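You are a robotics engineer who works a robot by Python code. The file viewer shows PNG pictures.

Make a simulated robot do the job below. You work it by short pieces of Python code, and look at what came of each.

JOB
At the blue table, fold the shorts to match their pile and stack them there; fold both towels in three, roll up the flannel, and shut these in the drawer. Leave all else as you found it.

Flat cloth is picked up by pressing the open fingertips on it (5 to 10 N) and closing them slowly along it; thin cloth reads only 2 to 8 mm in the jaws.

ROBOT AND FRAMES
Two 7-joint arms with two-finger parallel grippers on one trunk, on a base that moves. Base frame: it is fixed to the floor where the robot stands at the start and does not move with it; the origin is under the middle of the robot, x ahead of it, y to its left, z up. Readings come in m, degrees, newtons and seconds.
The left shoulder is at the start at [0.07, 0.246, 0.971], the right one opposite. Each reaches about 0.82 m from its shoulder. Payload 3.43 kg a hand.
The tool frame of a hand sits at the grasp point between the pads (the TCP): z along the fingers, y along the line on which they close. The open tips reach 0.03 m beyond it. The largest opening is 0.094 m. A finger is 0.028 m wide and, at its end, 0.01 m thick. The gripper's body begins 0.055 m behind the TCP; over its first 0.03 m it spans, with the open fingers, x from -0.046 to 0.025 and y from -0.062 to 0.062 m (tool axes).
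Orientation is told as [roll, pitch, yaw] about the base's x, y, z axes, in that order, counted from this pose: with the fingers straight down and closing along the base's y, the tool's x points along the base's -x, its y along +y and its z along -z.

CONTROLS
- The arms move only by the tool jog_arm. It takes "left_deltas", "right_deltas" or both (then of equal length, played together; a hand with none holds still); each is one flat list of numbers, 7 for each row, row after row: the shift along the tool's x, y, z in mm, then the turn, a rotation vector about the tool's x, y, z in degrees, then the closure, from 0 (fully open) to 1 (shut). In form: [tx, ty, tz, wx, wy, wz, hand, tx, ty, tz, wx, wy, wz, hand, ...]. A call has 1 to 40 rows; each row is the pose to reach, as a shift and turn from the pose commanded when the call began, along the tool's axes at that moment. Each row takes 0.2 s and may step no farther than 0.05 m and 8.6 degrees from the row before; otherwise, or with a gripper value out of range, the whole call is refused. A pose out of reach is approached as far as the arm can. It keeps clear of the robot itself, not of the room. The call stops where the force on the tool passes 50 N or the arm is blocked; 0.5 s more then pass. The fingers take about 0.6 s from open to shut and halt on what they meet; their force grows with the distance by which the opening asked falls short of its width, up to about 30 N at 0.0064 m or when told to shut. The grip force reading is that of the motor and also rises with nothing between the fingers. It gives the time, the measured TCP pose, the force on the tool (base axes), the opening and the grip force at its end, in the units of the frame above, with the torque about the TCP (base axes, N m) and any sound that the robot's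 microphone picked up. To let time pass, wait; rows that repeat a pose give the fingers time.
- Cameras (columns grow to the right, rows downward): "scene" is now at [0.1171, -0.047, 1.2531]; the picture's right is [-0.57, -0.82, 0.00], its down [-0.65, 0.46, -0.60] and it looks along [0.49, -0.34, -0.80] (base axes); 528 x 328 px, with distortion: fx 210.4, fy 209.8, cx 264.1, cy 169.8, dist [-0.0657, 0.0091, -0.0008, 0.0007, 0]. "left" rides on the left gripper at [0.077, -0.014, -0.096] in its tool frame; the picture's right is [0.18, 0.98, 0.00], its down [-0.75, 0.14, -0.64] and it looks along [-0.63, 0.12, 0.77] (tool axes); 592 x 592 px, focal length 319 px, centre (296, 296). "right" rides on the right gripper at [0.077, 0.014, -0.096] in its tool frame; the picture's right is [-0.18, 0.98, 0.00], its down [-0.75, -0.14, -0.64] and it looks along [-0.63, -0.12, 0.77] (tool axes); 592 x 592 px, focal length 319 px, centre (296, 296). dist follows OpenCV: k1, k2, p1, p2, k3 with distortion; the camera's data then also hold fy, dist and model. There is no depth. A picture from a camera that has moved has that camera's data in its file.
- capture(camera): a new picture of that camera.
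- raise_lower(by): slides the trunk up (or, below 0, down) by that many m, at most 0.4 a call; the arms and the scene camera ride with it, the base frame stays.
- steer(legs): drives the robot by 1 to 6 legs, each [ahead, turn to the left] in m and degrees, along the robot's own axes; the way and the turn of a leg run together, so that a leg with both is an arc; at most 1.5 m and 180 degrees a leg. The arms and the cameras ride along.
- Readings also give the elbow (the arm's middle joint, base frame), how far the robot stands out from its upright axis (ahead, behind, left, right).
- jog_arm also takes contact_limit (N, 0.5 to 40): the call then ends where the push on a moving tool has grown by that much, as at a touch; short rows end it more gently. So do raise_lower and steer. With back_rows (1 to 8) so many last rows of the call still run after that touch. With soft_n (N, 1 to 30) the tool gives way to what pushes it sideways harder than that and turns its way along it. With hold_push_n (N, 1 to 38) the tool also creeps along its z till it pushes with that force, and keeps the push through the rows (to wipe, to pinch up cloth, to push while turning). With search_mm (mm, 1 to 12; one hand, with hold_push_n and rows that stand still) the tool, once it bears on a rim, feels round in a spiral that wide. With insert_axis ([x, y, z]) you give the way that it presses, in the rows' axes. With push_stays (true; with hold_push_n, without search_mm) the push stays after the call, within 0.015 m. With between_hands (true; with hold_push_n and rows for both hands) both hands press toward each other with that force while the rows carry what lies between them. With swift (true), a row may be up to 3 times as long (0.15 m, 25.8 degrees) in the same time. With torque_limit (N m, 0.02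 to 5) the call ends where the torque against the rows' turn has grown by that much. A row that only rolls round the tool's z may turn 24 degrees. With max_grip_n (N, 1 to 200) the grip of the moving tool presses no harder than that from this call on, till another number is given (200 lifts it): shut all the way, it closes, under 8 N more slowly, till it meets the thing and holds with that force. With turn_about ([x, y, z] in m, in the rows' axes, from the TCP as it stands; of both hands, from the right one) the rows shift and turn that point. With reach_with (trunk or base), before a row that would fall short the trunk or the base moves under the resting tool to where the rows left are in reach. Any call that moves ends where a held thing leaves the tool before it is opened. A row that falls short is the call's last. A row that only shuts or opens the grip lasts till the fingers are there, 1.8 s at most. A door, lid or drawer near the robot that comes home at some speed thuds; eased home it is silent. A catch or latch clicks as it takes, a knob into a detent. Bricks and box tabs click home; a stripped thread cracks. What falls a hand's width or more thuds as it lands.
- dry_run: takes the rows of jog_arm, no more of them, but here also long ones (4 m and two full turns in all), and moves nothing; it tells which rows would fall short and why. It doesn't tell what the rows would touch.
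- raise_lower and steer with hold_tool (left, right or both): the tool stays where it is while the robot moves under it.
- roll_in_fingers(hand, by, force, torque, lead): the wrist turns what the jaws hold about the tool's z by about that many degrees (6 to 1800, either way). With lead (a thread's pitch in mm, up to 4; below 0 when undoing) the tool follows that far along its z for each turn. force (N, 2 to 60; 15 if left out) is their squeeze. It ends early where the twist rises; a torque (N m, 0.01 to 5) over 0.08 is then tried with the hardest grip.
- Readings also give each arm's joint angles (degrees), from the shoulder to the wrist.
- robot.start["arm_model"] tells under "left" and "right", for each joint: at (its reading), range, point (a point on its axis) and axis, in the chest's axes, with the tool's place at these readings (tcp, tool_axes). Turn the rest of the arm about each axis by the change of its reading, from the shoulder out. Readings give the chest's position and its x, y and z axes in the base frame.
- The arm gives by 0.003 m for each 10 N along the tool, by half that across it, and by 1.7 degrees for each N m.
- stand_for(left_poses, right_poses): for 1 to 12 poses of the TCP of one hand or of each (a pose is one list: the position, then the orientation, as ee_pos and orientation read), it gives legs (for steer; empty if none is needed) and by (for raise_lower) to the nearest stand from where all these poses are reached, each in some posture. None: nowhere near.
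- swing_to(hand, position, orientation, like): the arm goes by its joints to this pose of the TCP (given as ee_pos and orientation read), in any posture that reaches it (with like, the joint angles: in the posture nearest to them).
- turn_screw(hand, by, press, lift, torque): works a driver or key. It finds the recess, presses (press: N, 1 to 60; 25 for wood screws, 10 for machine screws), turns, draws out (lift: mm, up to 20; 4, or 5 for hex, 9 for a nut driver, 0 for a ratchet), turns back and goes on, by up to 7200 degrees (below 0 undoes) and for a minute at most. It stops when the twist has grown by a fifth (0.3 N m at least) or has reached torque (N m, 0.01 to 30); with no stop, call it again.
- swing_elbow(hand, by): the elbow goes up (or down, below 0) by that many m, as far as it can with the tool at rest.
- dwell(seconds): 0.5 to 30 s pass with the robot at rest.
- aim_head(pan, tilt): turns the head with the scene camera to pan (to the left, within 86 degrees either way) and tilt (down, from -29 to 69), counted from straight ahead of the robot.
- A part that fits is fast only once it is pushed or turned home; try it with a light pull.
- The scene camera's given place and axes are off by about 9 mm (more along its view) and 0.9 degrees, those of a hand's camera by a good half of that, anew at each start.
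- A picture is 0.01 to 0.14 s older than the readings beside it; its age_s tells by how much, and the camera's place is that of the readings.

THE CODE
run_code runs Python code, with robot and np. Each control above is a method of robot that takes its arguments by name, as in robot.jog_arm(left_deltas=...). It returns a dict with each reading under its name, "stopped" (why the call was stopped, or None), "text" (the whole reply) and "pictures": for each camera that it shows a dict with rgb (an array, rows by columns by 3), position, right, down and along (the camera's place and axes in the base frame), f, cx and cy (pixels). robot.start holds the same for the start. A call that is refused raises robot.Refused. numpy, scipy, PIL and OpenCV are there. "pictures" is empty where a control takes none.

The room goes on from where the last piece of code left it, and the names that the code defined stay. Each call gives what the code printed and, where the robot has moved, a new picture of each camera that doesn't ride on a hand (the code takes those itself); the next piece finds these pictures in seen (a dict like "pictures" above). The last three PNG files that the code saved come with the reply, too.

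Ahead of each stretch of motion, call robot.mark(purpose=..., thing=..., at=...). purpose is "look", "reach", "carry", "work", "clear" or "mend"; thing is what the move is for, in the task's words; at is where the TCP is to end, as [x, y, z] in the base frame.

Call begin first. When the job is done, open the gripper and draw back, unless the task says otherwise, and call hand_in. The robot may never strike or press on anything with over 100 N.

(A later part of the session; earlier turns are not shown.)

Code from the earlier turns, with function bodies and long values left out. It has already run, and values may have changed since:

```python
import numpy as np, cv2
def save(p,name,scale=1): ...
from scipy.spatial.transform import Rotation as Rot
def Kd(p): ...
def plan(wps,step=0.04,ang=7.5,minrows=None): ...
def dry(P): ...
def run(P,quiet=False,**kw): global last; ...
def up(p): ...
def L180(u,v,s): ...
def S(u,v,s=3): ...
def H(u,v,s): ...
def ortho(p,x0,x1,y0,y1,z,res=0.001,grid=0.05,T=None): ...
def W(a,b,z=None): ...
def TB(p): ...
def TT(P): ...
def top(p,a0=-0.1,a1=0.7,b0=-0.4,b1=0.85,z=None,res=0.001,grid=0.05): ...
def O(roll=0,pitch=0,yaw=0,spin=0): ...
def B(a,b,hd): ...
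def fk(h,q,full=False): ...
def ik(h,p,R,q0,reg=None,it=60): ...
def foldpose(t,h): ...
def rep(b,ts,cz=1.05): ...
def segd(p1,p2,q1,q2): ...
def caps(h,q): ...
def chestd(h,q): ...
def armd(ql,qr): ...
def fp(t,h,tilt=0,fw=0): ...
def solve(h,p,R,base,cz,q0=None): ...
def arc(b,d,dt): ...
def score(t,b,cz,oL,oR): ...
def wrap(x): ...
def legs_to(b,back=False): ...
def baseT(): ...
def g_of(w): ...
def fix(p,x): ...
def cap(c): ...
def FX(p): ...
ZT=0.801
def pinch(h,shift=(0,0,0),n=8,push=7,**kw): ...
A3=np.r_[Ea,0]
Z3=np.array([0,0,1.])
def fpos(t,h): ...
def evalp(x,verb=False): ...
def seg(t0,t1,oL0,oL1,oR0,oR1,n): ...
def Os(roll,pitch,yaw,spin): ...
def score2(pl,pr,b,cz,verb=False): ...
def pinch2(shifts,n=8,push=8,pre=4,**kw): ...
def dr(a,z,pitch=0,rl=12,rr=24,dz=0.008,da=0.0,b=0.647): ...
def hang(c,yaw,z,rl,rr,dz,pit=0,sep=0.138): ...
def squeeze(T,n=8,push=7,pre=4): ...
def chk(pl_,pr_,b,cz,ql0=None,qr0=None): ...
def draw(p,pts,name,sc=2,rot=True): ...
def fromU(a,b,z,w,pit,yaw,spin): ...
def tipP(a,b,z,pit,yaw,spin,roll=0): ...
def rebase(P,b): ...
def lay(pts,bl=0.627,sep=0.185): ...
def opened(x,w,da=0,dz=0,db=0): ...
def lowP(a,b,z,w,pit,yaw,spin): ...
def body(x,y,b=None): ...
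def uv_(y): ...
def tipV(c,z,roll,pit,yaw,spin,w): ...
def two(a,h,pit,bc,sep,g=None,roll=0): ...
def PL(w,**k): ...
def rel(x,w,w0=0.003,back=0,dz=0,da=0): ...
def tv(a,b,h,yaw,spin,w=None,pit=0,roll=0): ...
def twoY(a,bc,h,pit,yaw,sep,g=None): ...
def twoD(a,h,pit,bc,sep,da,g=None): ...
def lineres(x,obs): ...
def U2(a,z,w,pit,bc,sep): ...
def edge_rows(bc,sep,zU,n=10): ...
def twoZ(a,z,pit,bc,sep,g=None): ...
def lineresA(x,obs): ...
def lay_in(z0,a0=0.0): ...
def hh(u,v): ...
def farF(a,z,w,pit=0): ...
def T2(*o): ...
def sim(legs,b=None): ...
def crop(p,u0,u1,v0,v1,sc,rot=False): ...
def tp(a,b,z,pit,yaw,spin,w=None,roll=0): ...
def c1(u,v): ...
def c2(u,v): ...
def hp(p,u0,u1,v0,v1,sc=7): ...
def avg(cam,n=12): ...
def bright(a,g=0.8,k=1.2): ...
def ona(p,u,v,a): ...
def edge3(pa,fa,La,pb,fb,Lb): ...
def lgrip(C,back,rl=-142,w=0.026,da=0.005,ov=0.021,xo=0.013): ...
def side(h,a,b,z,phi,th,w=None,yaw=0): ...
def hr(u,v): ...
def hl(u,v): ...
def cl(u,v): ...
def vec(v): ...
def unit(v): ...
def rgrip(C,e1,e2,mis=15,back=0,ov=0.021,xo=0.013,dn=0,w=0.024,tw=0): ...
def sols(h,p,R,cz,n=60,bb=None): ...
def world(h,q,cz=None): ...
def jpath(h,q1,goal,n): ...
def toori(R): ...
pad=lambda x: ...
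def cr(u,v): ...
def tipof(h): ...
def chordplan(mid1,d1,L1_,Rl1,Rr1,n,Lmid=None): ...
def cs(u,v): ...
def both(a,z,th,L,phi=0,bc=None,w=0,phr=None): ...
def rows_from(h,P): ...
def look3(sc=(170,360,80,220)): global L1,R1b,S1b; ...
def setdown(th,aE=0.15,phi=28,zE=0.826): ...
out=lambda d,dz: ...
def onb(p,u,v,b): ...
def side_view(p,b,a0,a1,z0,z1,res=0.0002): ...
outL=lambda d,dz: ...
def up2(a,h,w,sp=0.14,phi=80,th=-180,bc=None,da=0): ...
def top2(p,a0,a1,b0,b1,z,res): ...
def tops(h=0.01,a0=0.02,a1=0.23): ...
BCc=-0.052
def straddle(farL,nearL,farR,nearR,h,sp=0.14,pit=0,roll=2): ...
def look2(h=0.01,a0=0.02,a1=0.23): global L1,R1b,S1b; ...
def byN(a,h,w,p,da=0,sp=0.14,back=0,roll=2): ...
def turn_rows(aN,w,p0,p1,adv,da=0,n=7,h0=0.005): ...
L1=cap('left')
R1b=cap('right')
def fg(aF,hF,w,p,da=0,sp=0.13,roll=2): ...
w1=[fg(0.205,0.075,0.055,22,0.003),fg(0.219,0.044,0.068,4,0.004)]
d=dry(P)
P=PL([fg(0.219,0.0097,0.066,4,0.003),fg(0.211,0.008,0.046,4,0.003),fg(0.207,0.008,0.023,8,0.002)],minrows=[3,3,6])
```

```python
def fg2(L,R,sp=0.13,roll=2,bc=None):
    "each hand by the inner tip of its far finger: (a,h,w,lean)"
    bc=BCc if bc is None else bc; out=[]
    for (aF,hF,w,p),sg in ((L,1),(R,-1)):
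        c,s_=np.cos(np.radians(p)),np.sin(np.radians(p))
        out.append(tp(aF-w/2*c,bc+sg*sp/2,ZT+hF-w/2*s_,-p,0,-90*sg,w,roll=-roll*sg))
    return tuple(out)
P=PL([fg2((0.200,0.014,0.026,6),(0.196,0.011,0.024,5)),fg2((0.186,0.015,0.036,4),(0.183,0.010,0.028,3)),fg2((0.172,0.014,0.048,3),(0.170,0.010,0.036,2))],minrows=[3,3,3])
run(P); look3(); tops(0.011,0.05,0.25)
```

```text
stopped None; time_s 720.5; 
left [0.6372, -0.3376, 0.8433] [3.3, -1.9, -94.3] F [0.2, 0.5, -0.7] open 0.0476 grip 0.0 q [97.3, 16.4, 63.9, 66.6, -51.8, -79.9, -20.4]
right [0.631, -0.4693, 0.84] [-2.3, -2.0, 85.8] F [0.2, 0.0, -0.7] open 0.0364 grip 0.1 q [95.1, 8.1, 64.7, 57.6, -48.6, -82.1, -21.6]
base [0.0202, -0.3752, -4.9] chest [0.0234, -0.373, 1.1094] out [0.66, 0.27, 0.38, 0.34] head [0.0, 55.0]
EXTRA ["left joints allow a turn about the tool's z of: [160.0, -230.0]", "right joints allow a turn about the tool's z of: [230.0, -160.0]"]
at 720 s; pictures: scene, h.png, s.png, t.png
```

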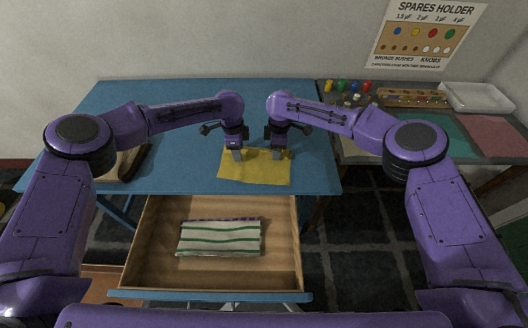

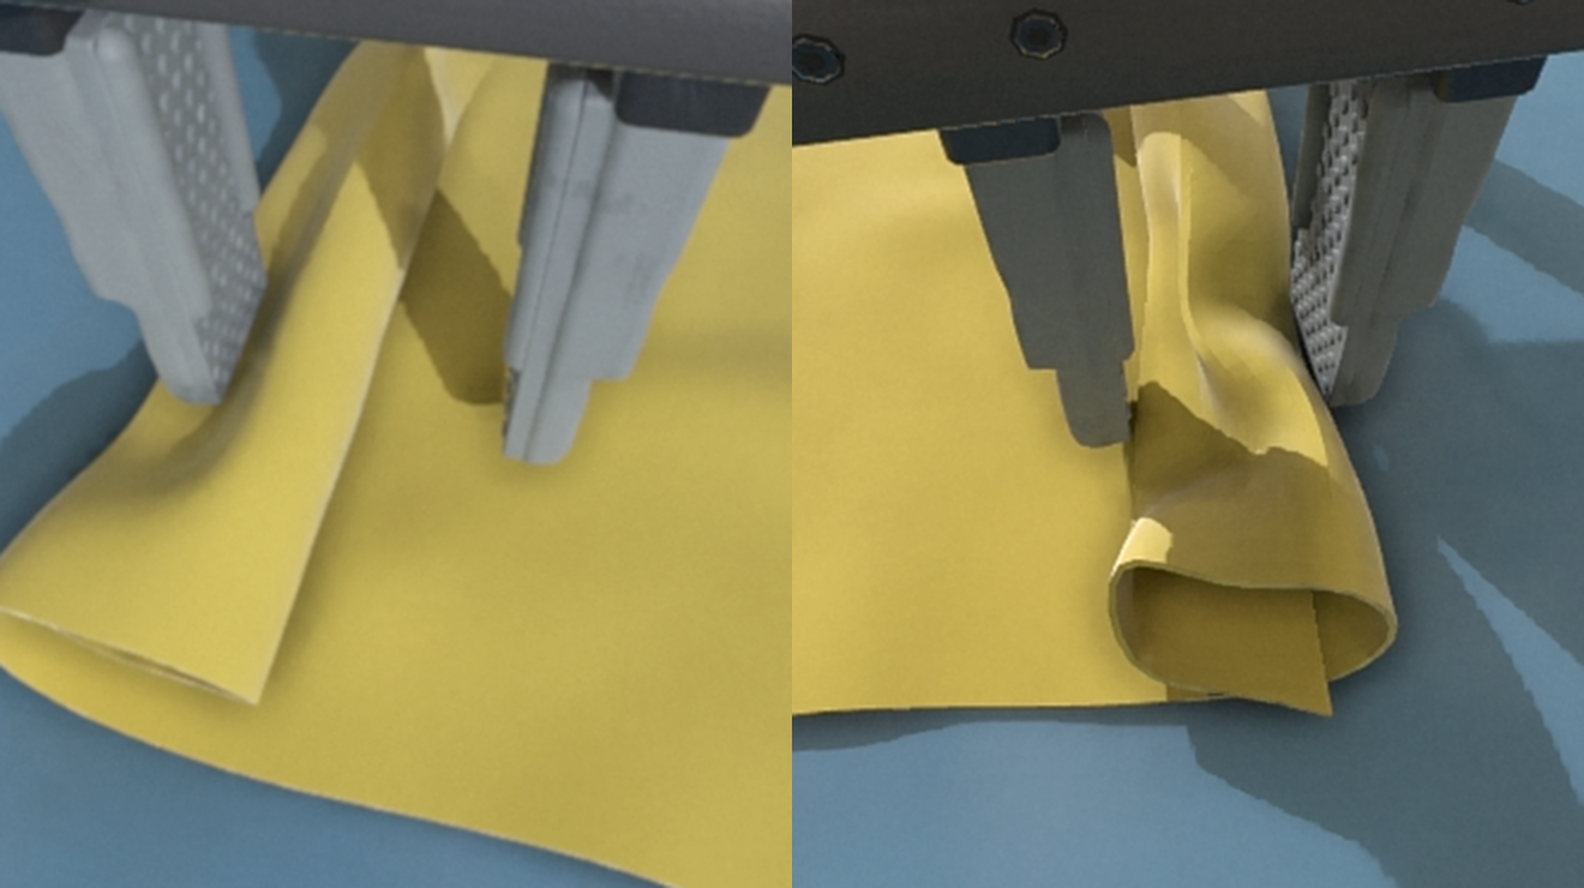

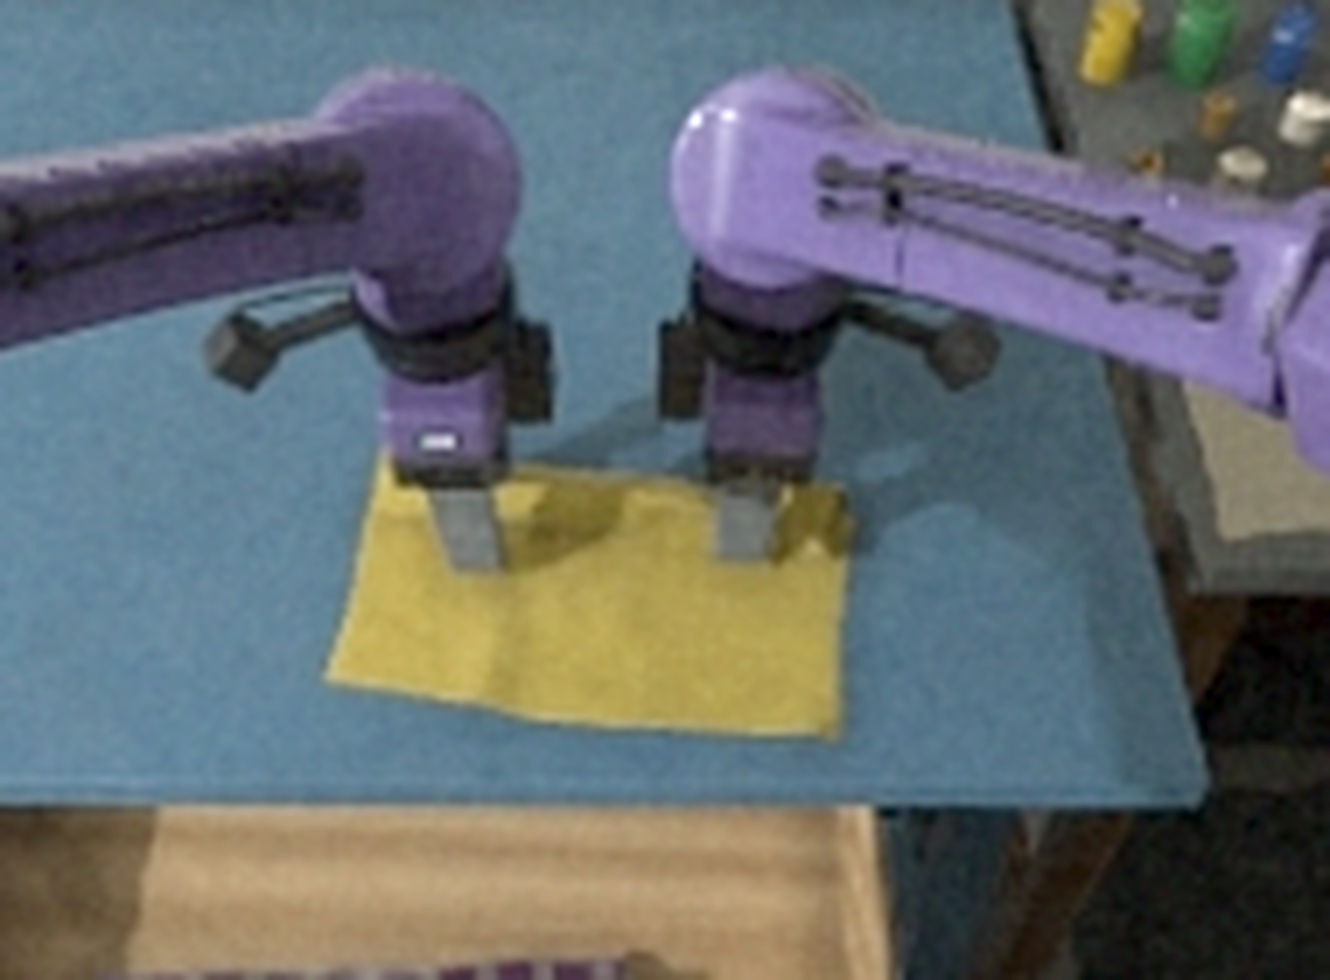

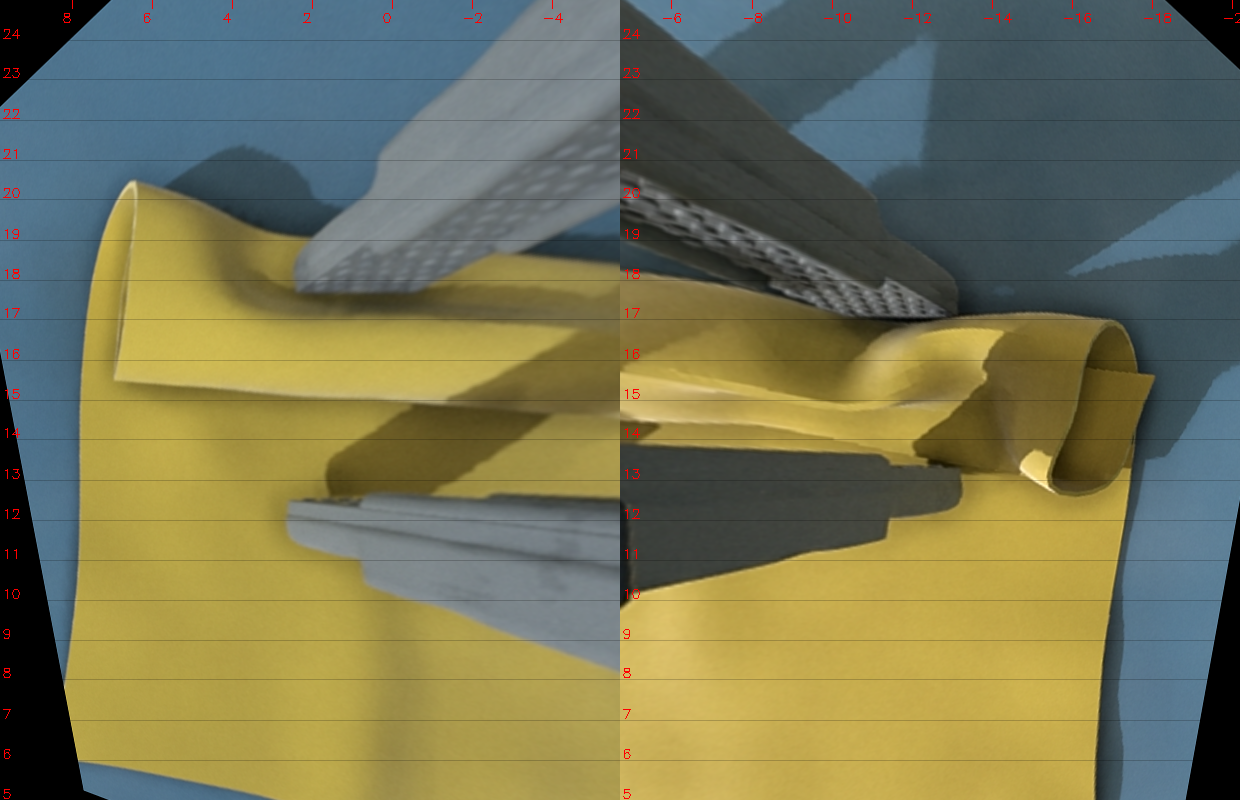

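```python
Lh=(0.172,0.014,0.048,3)
P=PL([fg2(Lh,(0.168,0.030,0.024,6)),fg2(Lh,(0.168,0.030,0.013,9)),fg2(Lh,(0.170,0.0145,0.013,9))],minrows=[2,2,3])
run(P); look3(); tops(0.011,0.03,0.23)
```

```text
stopped None; time_s 722.3; 
left [0.6373, -0.3377, 0.844] [2.8, -1.9, -94.8] F [0.1, 0.2, -0.8] open 0.0476 grip 0.1 q [97.3, 16.2, 64.1, 66.1, -51.0, -80.6, -21.1]
right [0.6394, -0.4701, 0.8448] [-8.8, -1.9, 86.0] F [0.5, -0.6, 0.3] open 0.0133 grip 0.1 q [97.1, 10.1, 63.6, 63.1, -56.2, -75.4, -19.2]
base [0.0202, -0.3752, -4.9] chest [0.0233, -0.3731, 1.1085] out [0.66, 0.27, 0.38, 0.35] head [0.0, 55.0]
EXTRA ["left joints allow a turn about the tool's z of: [160.0, -230.0]", "right joints allow a turn about the tool's z of: [230.0, -160.0]"]
at 722 s; pictures: scene, h.png, s.png, t.png
```

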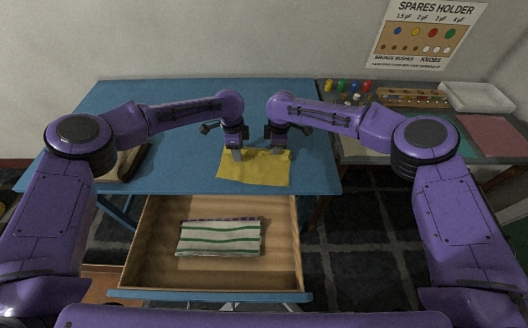

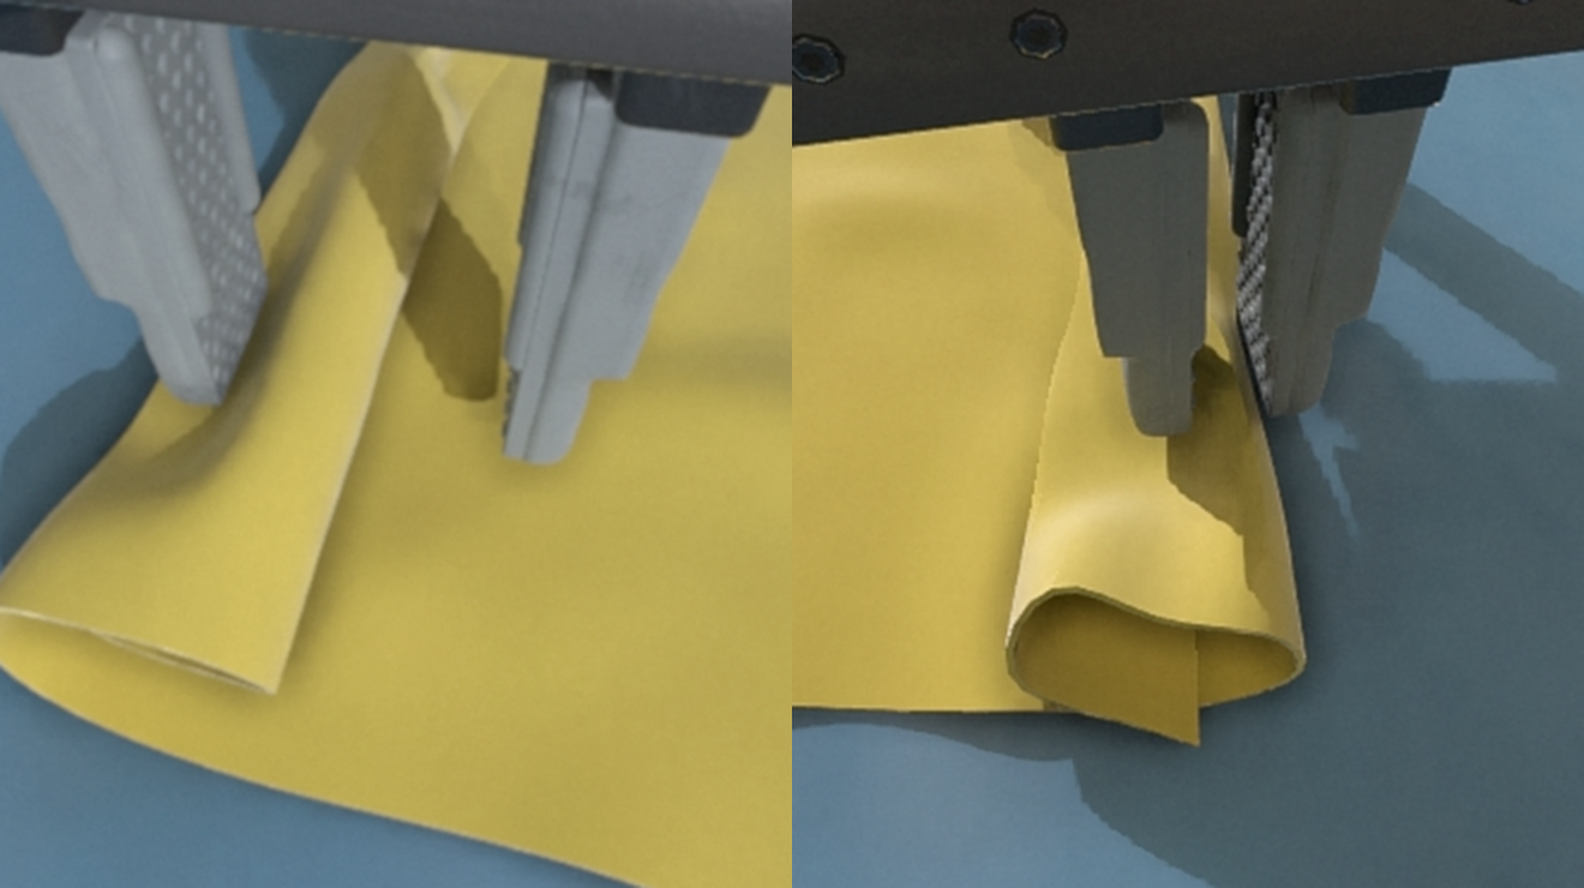

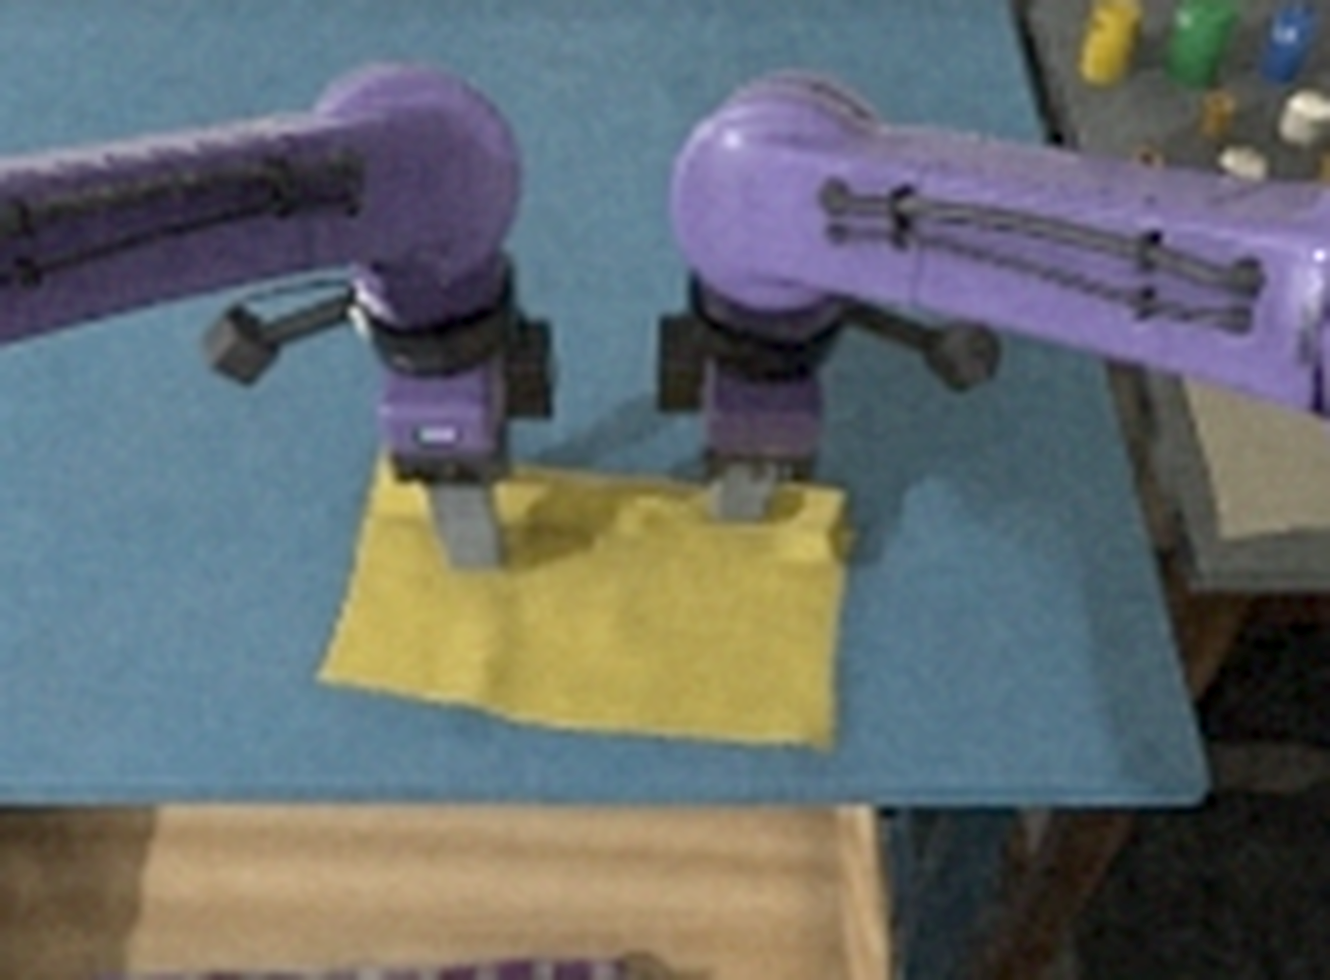

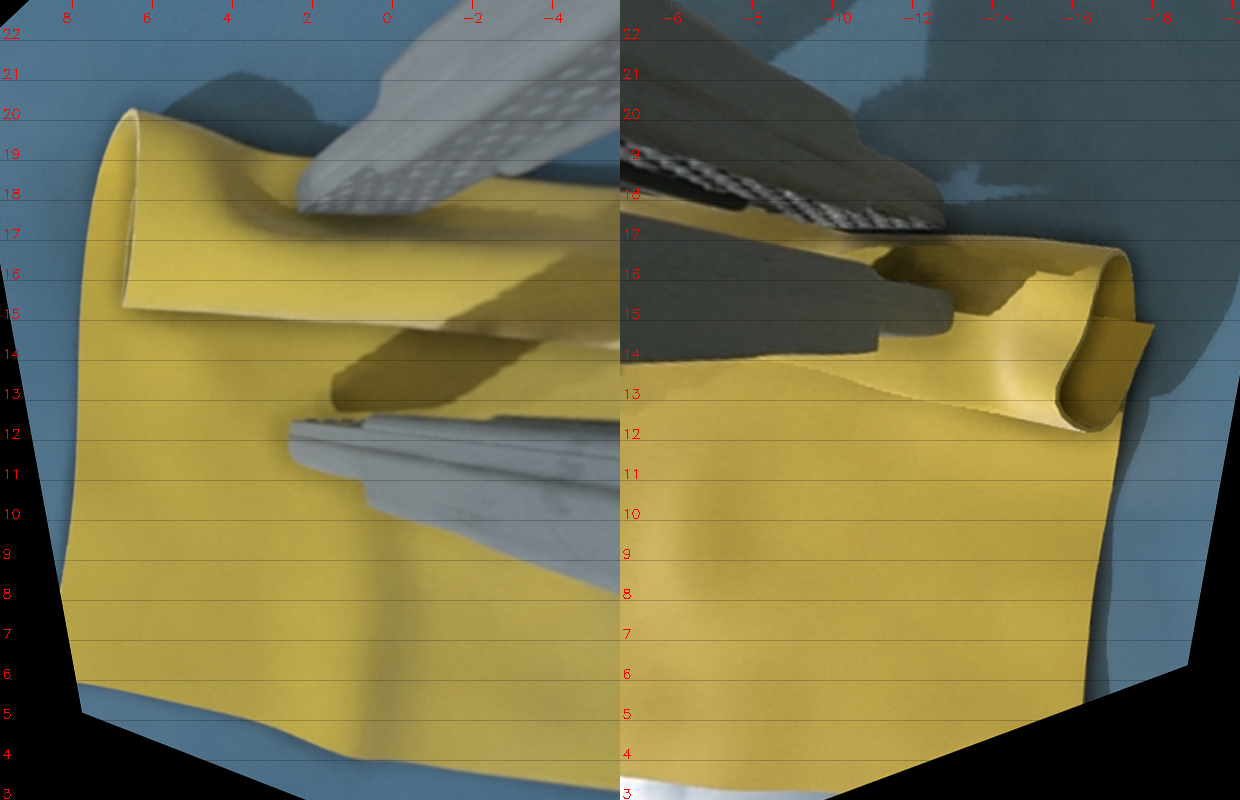

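```python
P=PL([fg2((0.171,0.013,0.048,3),(0.170,0.012,0.013,12)),fg2((0.147,0.013,0.048,3),(0.146,0.012,0.013,12))],minrows=[1,6])
run(P); look3(); tops(0.011,0.01,0.21)
```

```text
stopped None; time_s 724.2; 
left [0.612, -0.3349, 0.842] [2.9, -1.9, -94.3] F [0.3, 0.2, -0.2] open 0.0476 grip 0.0 q [99.8, 19.5, 62.1, 74.9, -52.8, -77.8, -16.8]
right [0.6137, -0.467, 0.8403] [-11.9, -1.9, 85.7] F [0.5, 0.2, 0.2] open 0.0133 grip 0.2 q [100.9, 13.4, 59.9, 75.0, -62.3, -69.1, -11.9]
base [0.0202, -0.3752, -4.9] chest [0.0231, -0.373, 1.1085] out [0.63, 0.27, 0.4, 0.37] head [0.0, 55.0]
EXTRA ["left joints allow a turn about the tool's z of: [160.0, -240.0]", "right joints allow a turn about the tool's z of: [230.0, -160.0]"]
at 724 s; pictures: scene, h.png, s.png, t.png
```

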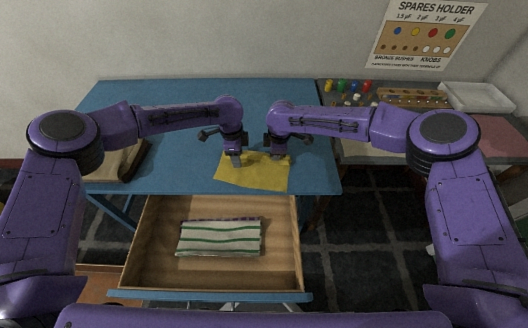

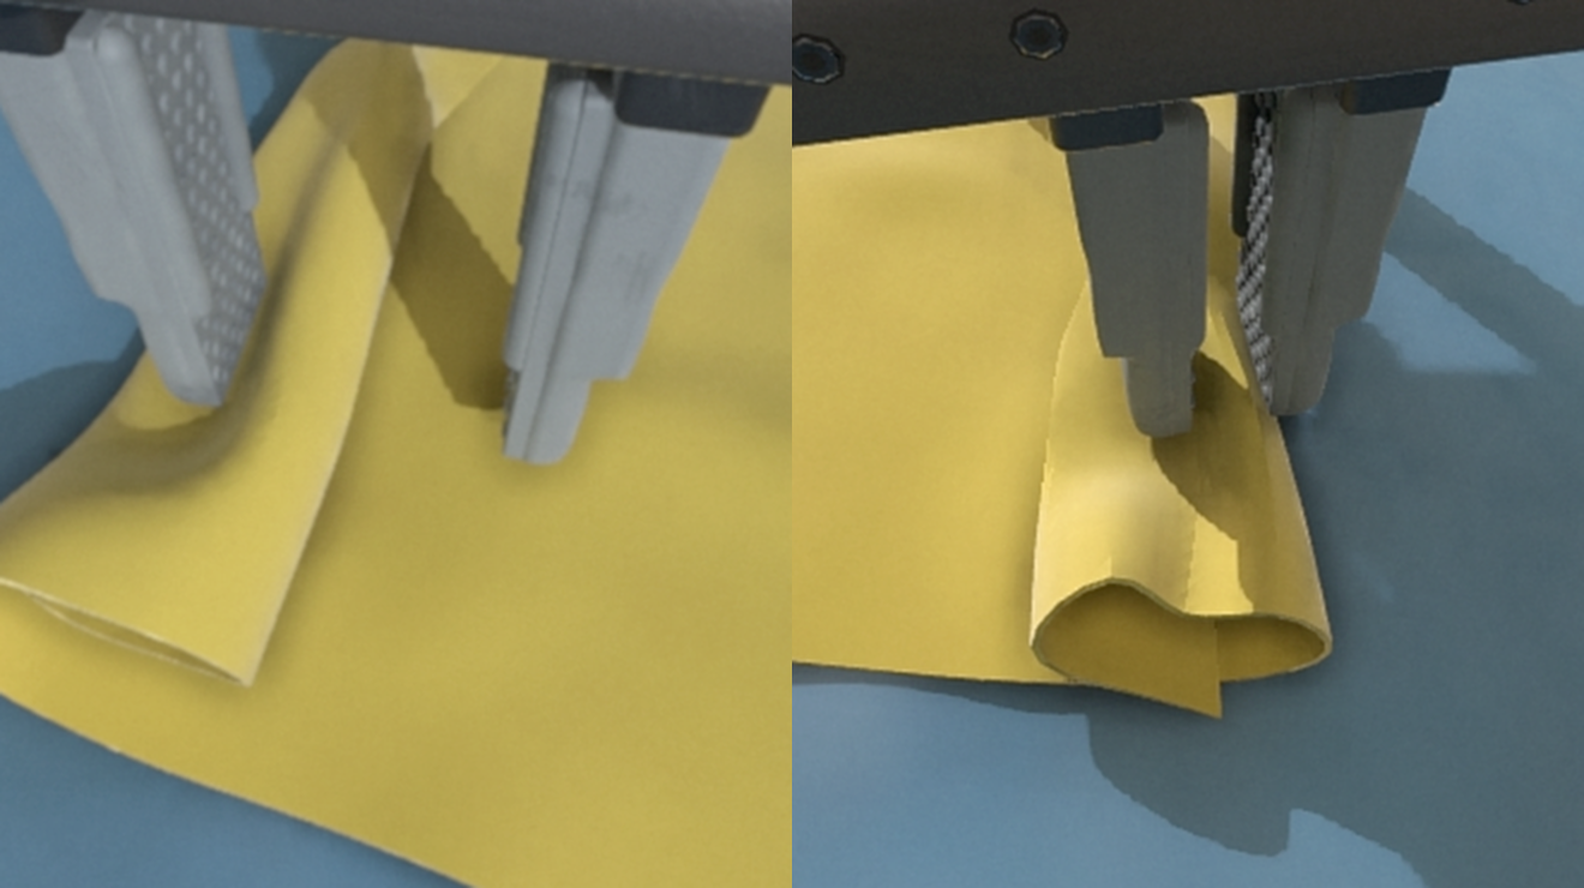

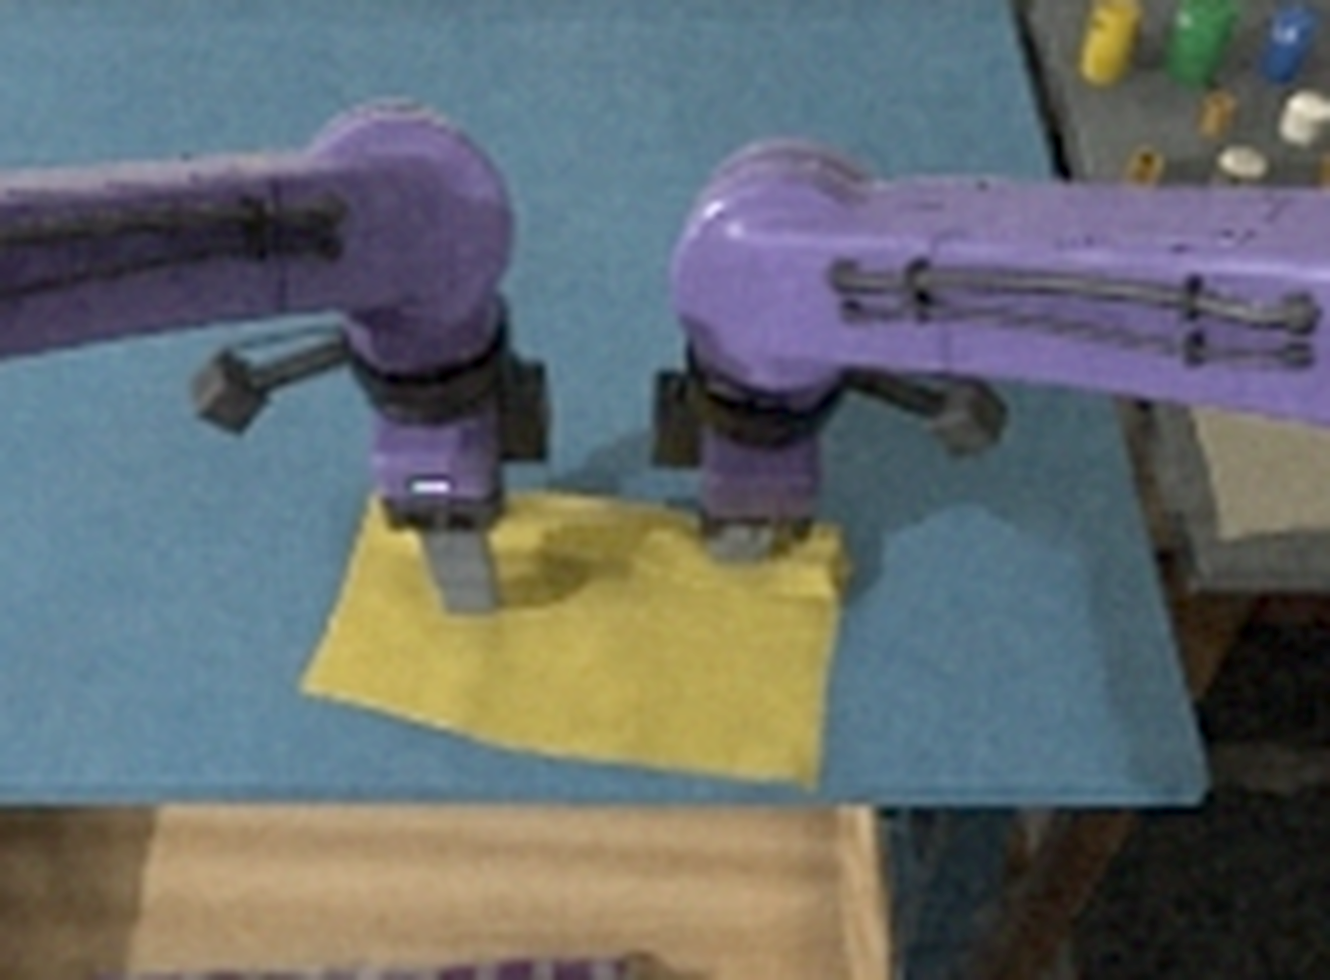

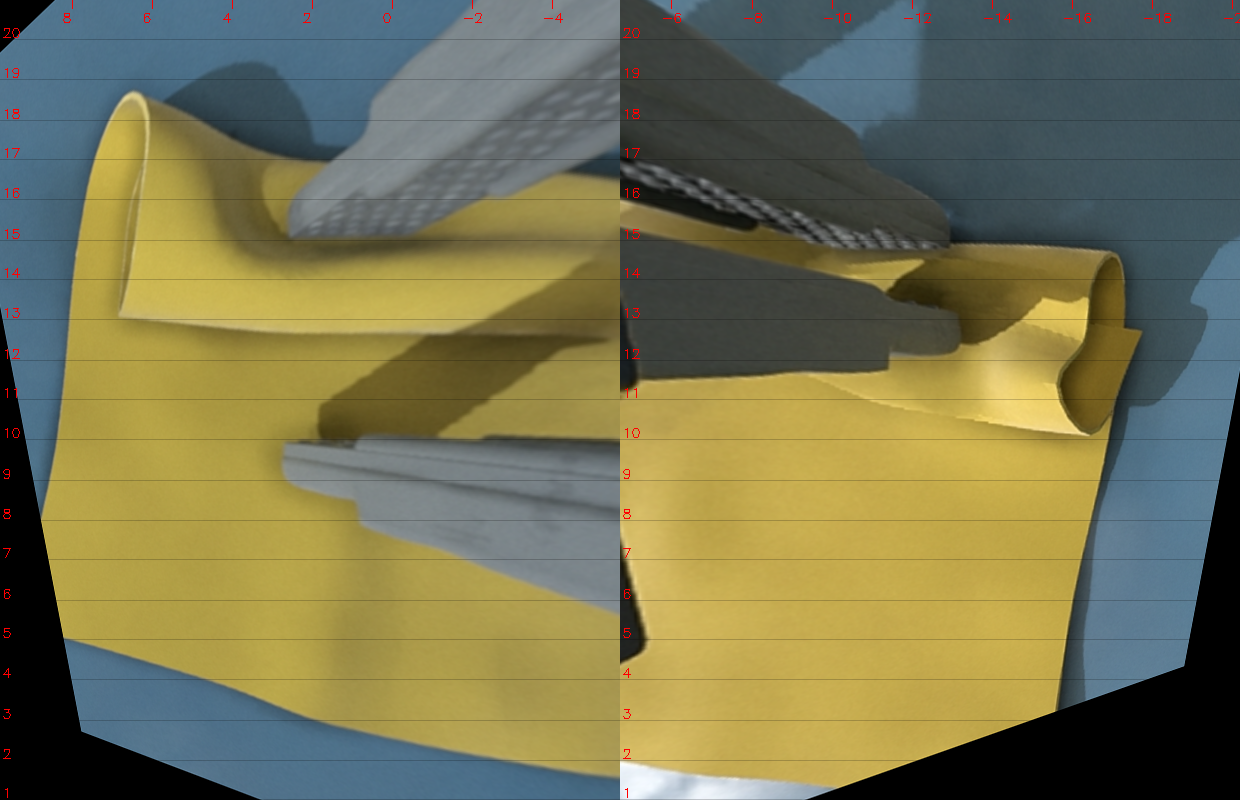

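```python
def cone(h,a,b,z,theta,tilt,w,phi=0,yaw=0):
    "fingertips at (a,b,z); the hand, 'tilt' above the roll's axis with its camera up, is turned by theta about that axis; then raised by phi and yawed"
    R0=side(h,0,0,0,tilt,0)[1]; Bx=np.cross(Z3,A3); sg=1 if h=='left' else -1
    R=Rot.from_rotvec(Z3*np.radians(yaw)).as_matrix()@Rot.from_rotvec(A3*np.radians(phi*sg)).as_matrix()@Rot.from_rotvec(Bx*np.radians(theta)).as_matrix()@R0
    return (W(a,b,z)-0.03*R[:,2],R,None if w is None else (1.0 if w==0 else g_of(w)))
def cone2(a,h,theta,tilt,L,w=0,phi=0,bc=-0.052,yaw=0):
    s_,c=np.sin(np.radians(yaw)),np.cos(np.radians(yaw))
    return cone('left',a-s_*L/2,bc+c*L/2,ZT+h,theta,tilt,w,phi,yaw),cone('right',a+s_*L/2,bc-c*L/2,ZT+h,theta,tilt,w,phi,yaw)
def sd2(a,h,phi,th,L,w,bc=-0.052,yaw=0):
    s_,c=np.sin(np.radians(yaw)),np.cos(np.radians(yaw))
    return side('left',a-s_*L/2,bc+c*L/2,ZT+h,phi,th,w,yaw),side('right',a+s_*L/2,bc-c*L/2,ZT+h,phi,th,w,-yaw)
print(np.round(cone('left',0,0,0,0,0,0,phi=30)[1]-side('left',0,0,0,30,0)[1],3).max(),np.round(cone('right',0,0,0,-90,0,0,phi=30)[1]-side('right',0,0,0,30,-90)[1],3).max(),np.round(cone('right',0,0,0,0,27,0,yaw=-7)[1]-sd2(0,0,27,0,0.2,0.05,yaw=-7)[1][1],3).max())
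appr=[fg2((0.150,0.045,0.05,3),(0.148,0.045,0.03,10),sp=0.135),sd2(0.14,0.085,62,-150,0.19,0.06),sd2(0.14,0.09,42,-95,0.21,0.07,yaw=-3),sd2(0.14,0.07,31,-35,0.21,0.08,yaw=-6),sd2(0.14,0.055,27,0,0.20,0.08,yaw=-7)]
for tl,hh,aa in ((27,0.24,0.10),(18,0.22,0.10),(12,0.2,0.10)):
    wind=[sd2(0.14,0.016,27,0,0.19,0.08,yaw=-7),cone2(0.13,0.10,-30,27,0.19,yaw=-4)]+[cone2(aa,hh,t,tl,0.19) for t in (-90,-135,-180,-225,-260)]+[cone2(aa,0.12,-280,tl,0.19,phi=15),cone2(0.12,0.03,-285,tl,0.19,phi=30)]
    print(tl); d=dry(PL(appr+wind))
```

```text
0.0 0.0 0.0
27
DRY 75 rows: right hand would fall short: row 40 (row 40: the arm is stretched; short by 0.011 m and 2.0 degrees; the last pose is in reach with the trunk moved by -0.05 m; with reach_with the robot looks for a place from which the rows are in reach)
18
DRY 75 rows: every row is in reach
12
DRY 75 rows: every row is in reach
at 724 s; pictures: scene
```

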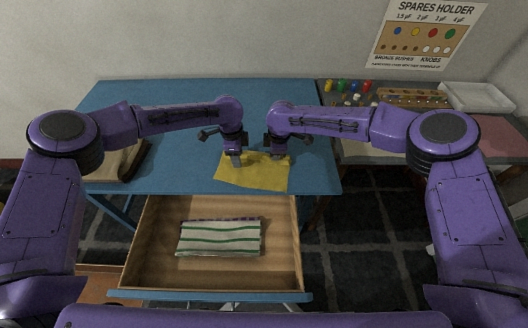

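```python
for tl,aa in ((27,0.07),(18,0.09)):
    wind=[sd2(0.14,0.016,27,0,0.19,0.08,yaw=-7),cone2(0.13,0.10,-30,27,0.19,yaw=-4)]+[cone2(aa,0.24,t,tl,0.19) for t in (-90,-135,-180,-225,-260)]
    for end in (-300,-315,-330,-360):
        ph=max(0,32-tl*np.cos(np.radians(end)))
        tail=[cone2(aa,0.12,-280,tl,0.19,phi=ph/2),cone2(aa,0.08,(end-280)/2,tl,0.19,phi=ph),cone2(aa+0.01,0.03,end,tl,0.19,phi=ph)]
        print(tl,end,round(ph)); d=dry(PL(appr+wind+tail))
print({h:[j['range'] for j in robot.start['arm_model'][h]['joints']] if 'joints' in robot.start['arm_model'][h] else robot.start['arm_model'][h].keys() for h in ('left','right')})
```

```text
27 -300 18
DRY 75 rows: every row is in reach
27 -315 13
DRY 77 rows: left hand would fall short: row 40 (row 40: joint 3, 7 at its end (1 is at the shoulder); short by 0.003 m and 1.0 degrees; another posture of the arm reaches the last pose; with reach_with the robot looks for a place from which the rows are in reach)
27 -330 9
DRY 79 rows: left hand would fall short: row 39, 40 (row 39: joint 3, 7 at its end (1 is at the shoulder); short by 0.006 m and 3.0 degrees; another posture of the arm reaches the last pose; with reach_with the robot looks for a place from which the rows are in reach)
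right hand would fall short: row 39, 40 (row 39: joint 3, 7 at its end (1 is at the shoulder); short by 0.005 m and 2.0 degrees; another posture of the arm reaches the last pose; with reach_with the robot looks for a place from which the rows are in reach)
27 -360 5
DRY 83 rows: left hand would fall short: row 37, 38, 39, 40 (row 37: joint 3, 7 at its end (1 is at the shoulder); short by 0.005 m and 5.0 degrees; another posture of the arm reaches the last pose; with reach_with the robot looks for a place from which the rows are in reach)
right hand would fall short: row 37, 38, 39, 40 (row 37: joint 3, 7 at its end (1 is at the shoulder); short by 0.004 m and 4.0 degrees; another posture of the arm reaches the last pose; with reach_with the robot looks for a place from which the rows are in reach)
18 -300 23
DRY 77 rows: every row is in reach
18 -315 19
DRY 77 rows: left hand would fall short: row 40 (row 40: joint 3, 7 at its end (1 is at the shoulder); short by 0.01 m and 3.0 degrees; another posture of the arm reaches the last pose; with reach_with the robot looks for a place from which the rows are in reach)
right hand would fall short: row 40 (row 40: joint 3, 7 at its end (1 is at the shoulder); short by 0.008 m and 3.0 degrees; another posture of the arm reaches the last pose; with reach_with the robot looks for a place from which the rows are in reach)
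18 -330 16
DRY 79 rows: left hand would fall short: row 39, 40 (row 39: joint 3, 7 at its end (1 is at the shoulder); short by 0.009 m and 4.0 degrees; another posture of the arm reaches the last pose; with reach_with the robot looks for a place from which the rows are in reach)
right hand would fall short: row 39, 40 (row 39: joint 3, 7 at its end (1 is at the shoulder); short by 0.007 m and 3.0 degrees; another posture of the arm reaches the last pose; with reach_with the robot looks for a place from which the rows are in reach)
18 -360 14
DRY 83 rows: left hand would fall short: row 37, 38, 39, 40 (row 37: joint 3, 7 at its end (1 is at the shoulder); short by 0.006 m and 6.0 degrees; another posture of the arm reaches the last pose; with reach_with the robot looks for a place from which the rows are in reach)
right hand would fall short: row 37, 38, 39, 40 (row 37: joint 3, 7 at its end (1 is at the shoulder); short by 0.005 m and 5.0 degrees; another posture of the arm reaches the last pose; with reach_with the robot looks for a place from which the rows are in reach)
{'left': dict_keys(['at', 'range', 'point', 'axis', 'slides', 'tcp', 'tool_axes']), 'right': dict_keys(['at', 'range', 'point', 'axis', 'slides', 'tcp', 'tool_axes'])}
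at 724 s; pictures: scene
```

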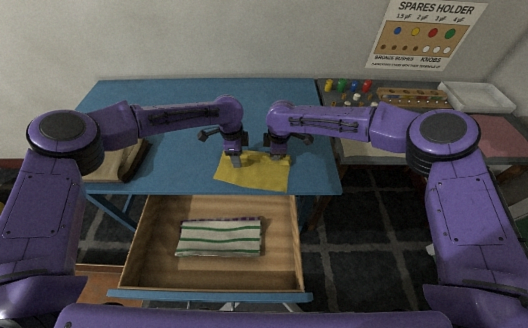

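```python
print([TB(tipof(h)) for h in ('left','right')])
P=PL(appr,minrows=[2,1,1,1,1]); d=dry(P)
if 'short' not in d['text']:
    robot.mark(purpose='reach',thing='flannel',at=[float(x) for x in P['left'][-1][0]])
    run(P)
    L1=cap('left'); S1b=cap('scene'); R1b=cap('right')
    save(bright(np.hstack([L1['rgb'],R1b['rgb']]).astype(np.uint8),0.9,1.0),'h.png',1.4); save(bright(crop(S1b,150,380,70,230,6)),'s.png'); tops(0.008,0.0,0.22)
    print(TB(L1['position']),TB(R1b['position']))
```

```text
[array([-0.393,  0.324,  0.812]), array([-0.367,  0.196,  0.811])]
DRY 31 rows: every row is in reach
stopped None; time_s 731.3; 
left [0.6503, -0.2788, 0.8694] [-0.5, 63.1, 78.2] F [0.6, 2.2, 0.6] open 0.0796 grip 0.1 q [88.6, 30.4, 58.4, 50.3, 23.9, -84.7, 95.0]
right [0.6011, -0.5276, 0.8695] [-0.1, 63.1, -101.4] F [0.7, -1.0, 0.3] open 0.0802 grip 0.0 q [94.1, 40.2, 57.3, 77.7, 13.7, -51.0, 89.3]
base [0.0202, -0.3752, -4.9] chest [0.0231, -0.3731, 1.1095] out [0.68, 0.27, 0.44, 0.49] head [0.0, 55.0]
EXTRA ["left joints allow a turn about the tool's z of: [290.0, -80.0]", "right joints allow a turn about the tool's z of: [100.0, -300.0]"]
[0.176 0.12  0.978] [ 0.139 -0.235  0.987]
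at 731 s; pictures: scene, h.png, s.png, t.png
```

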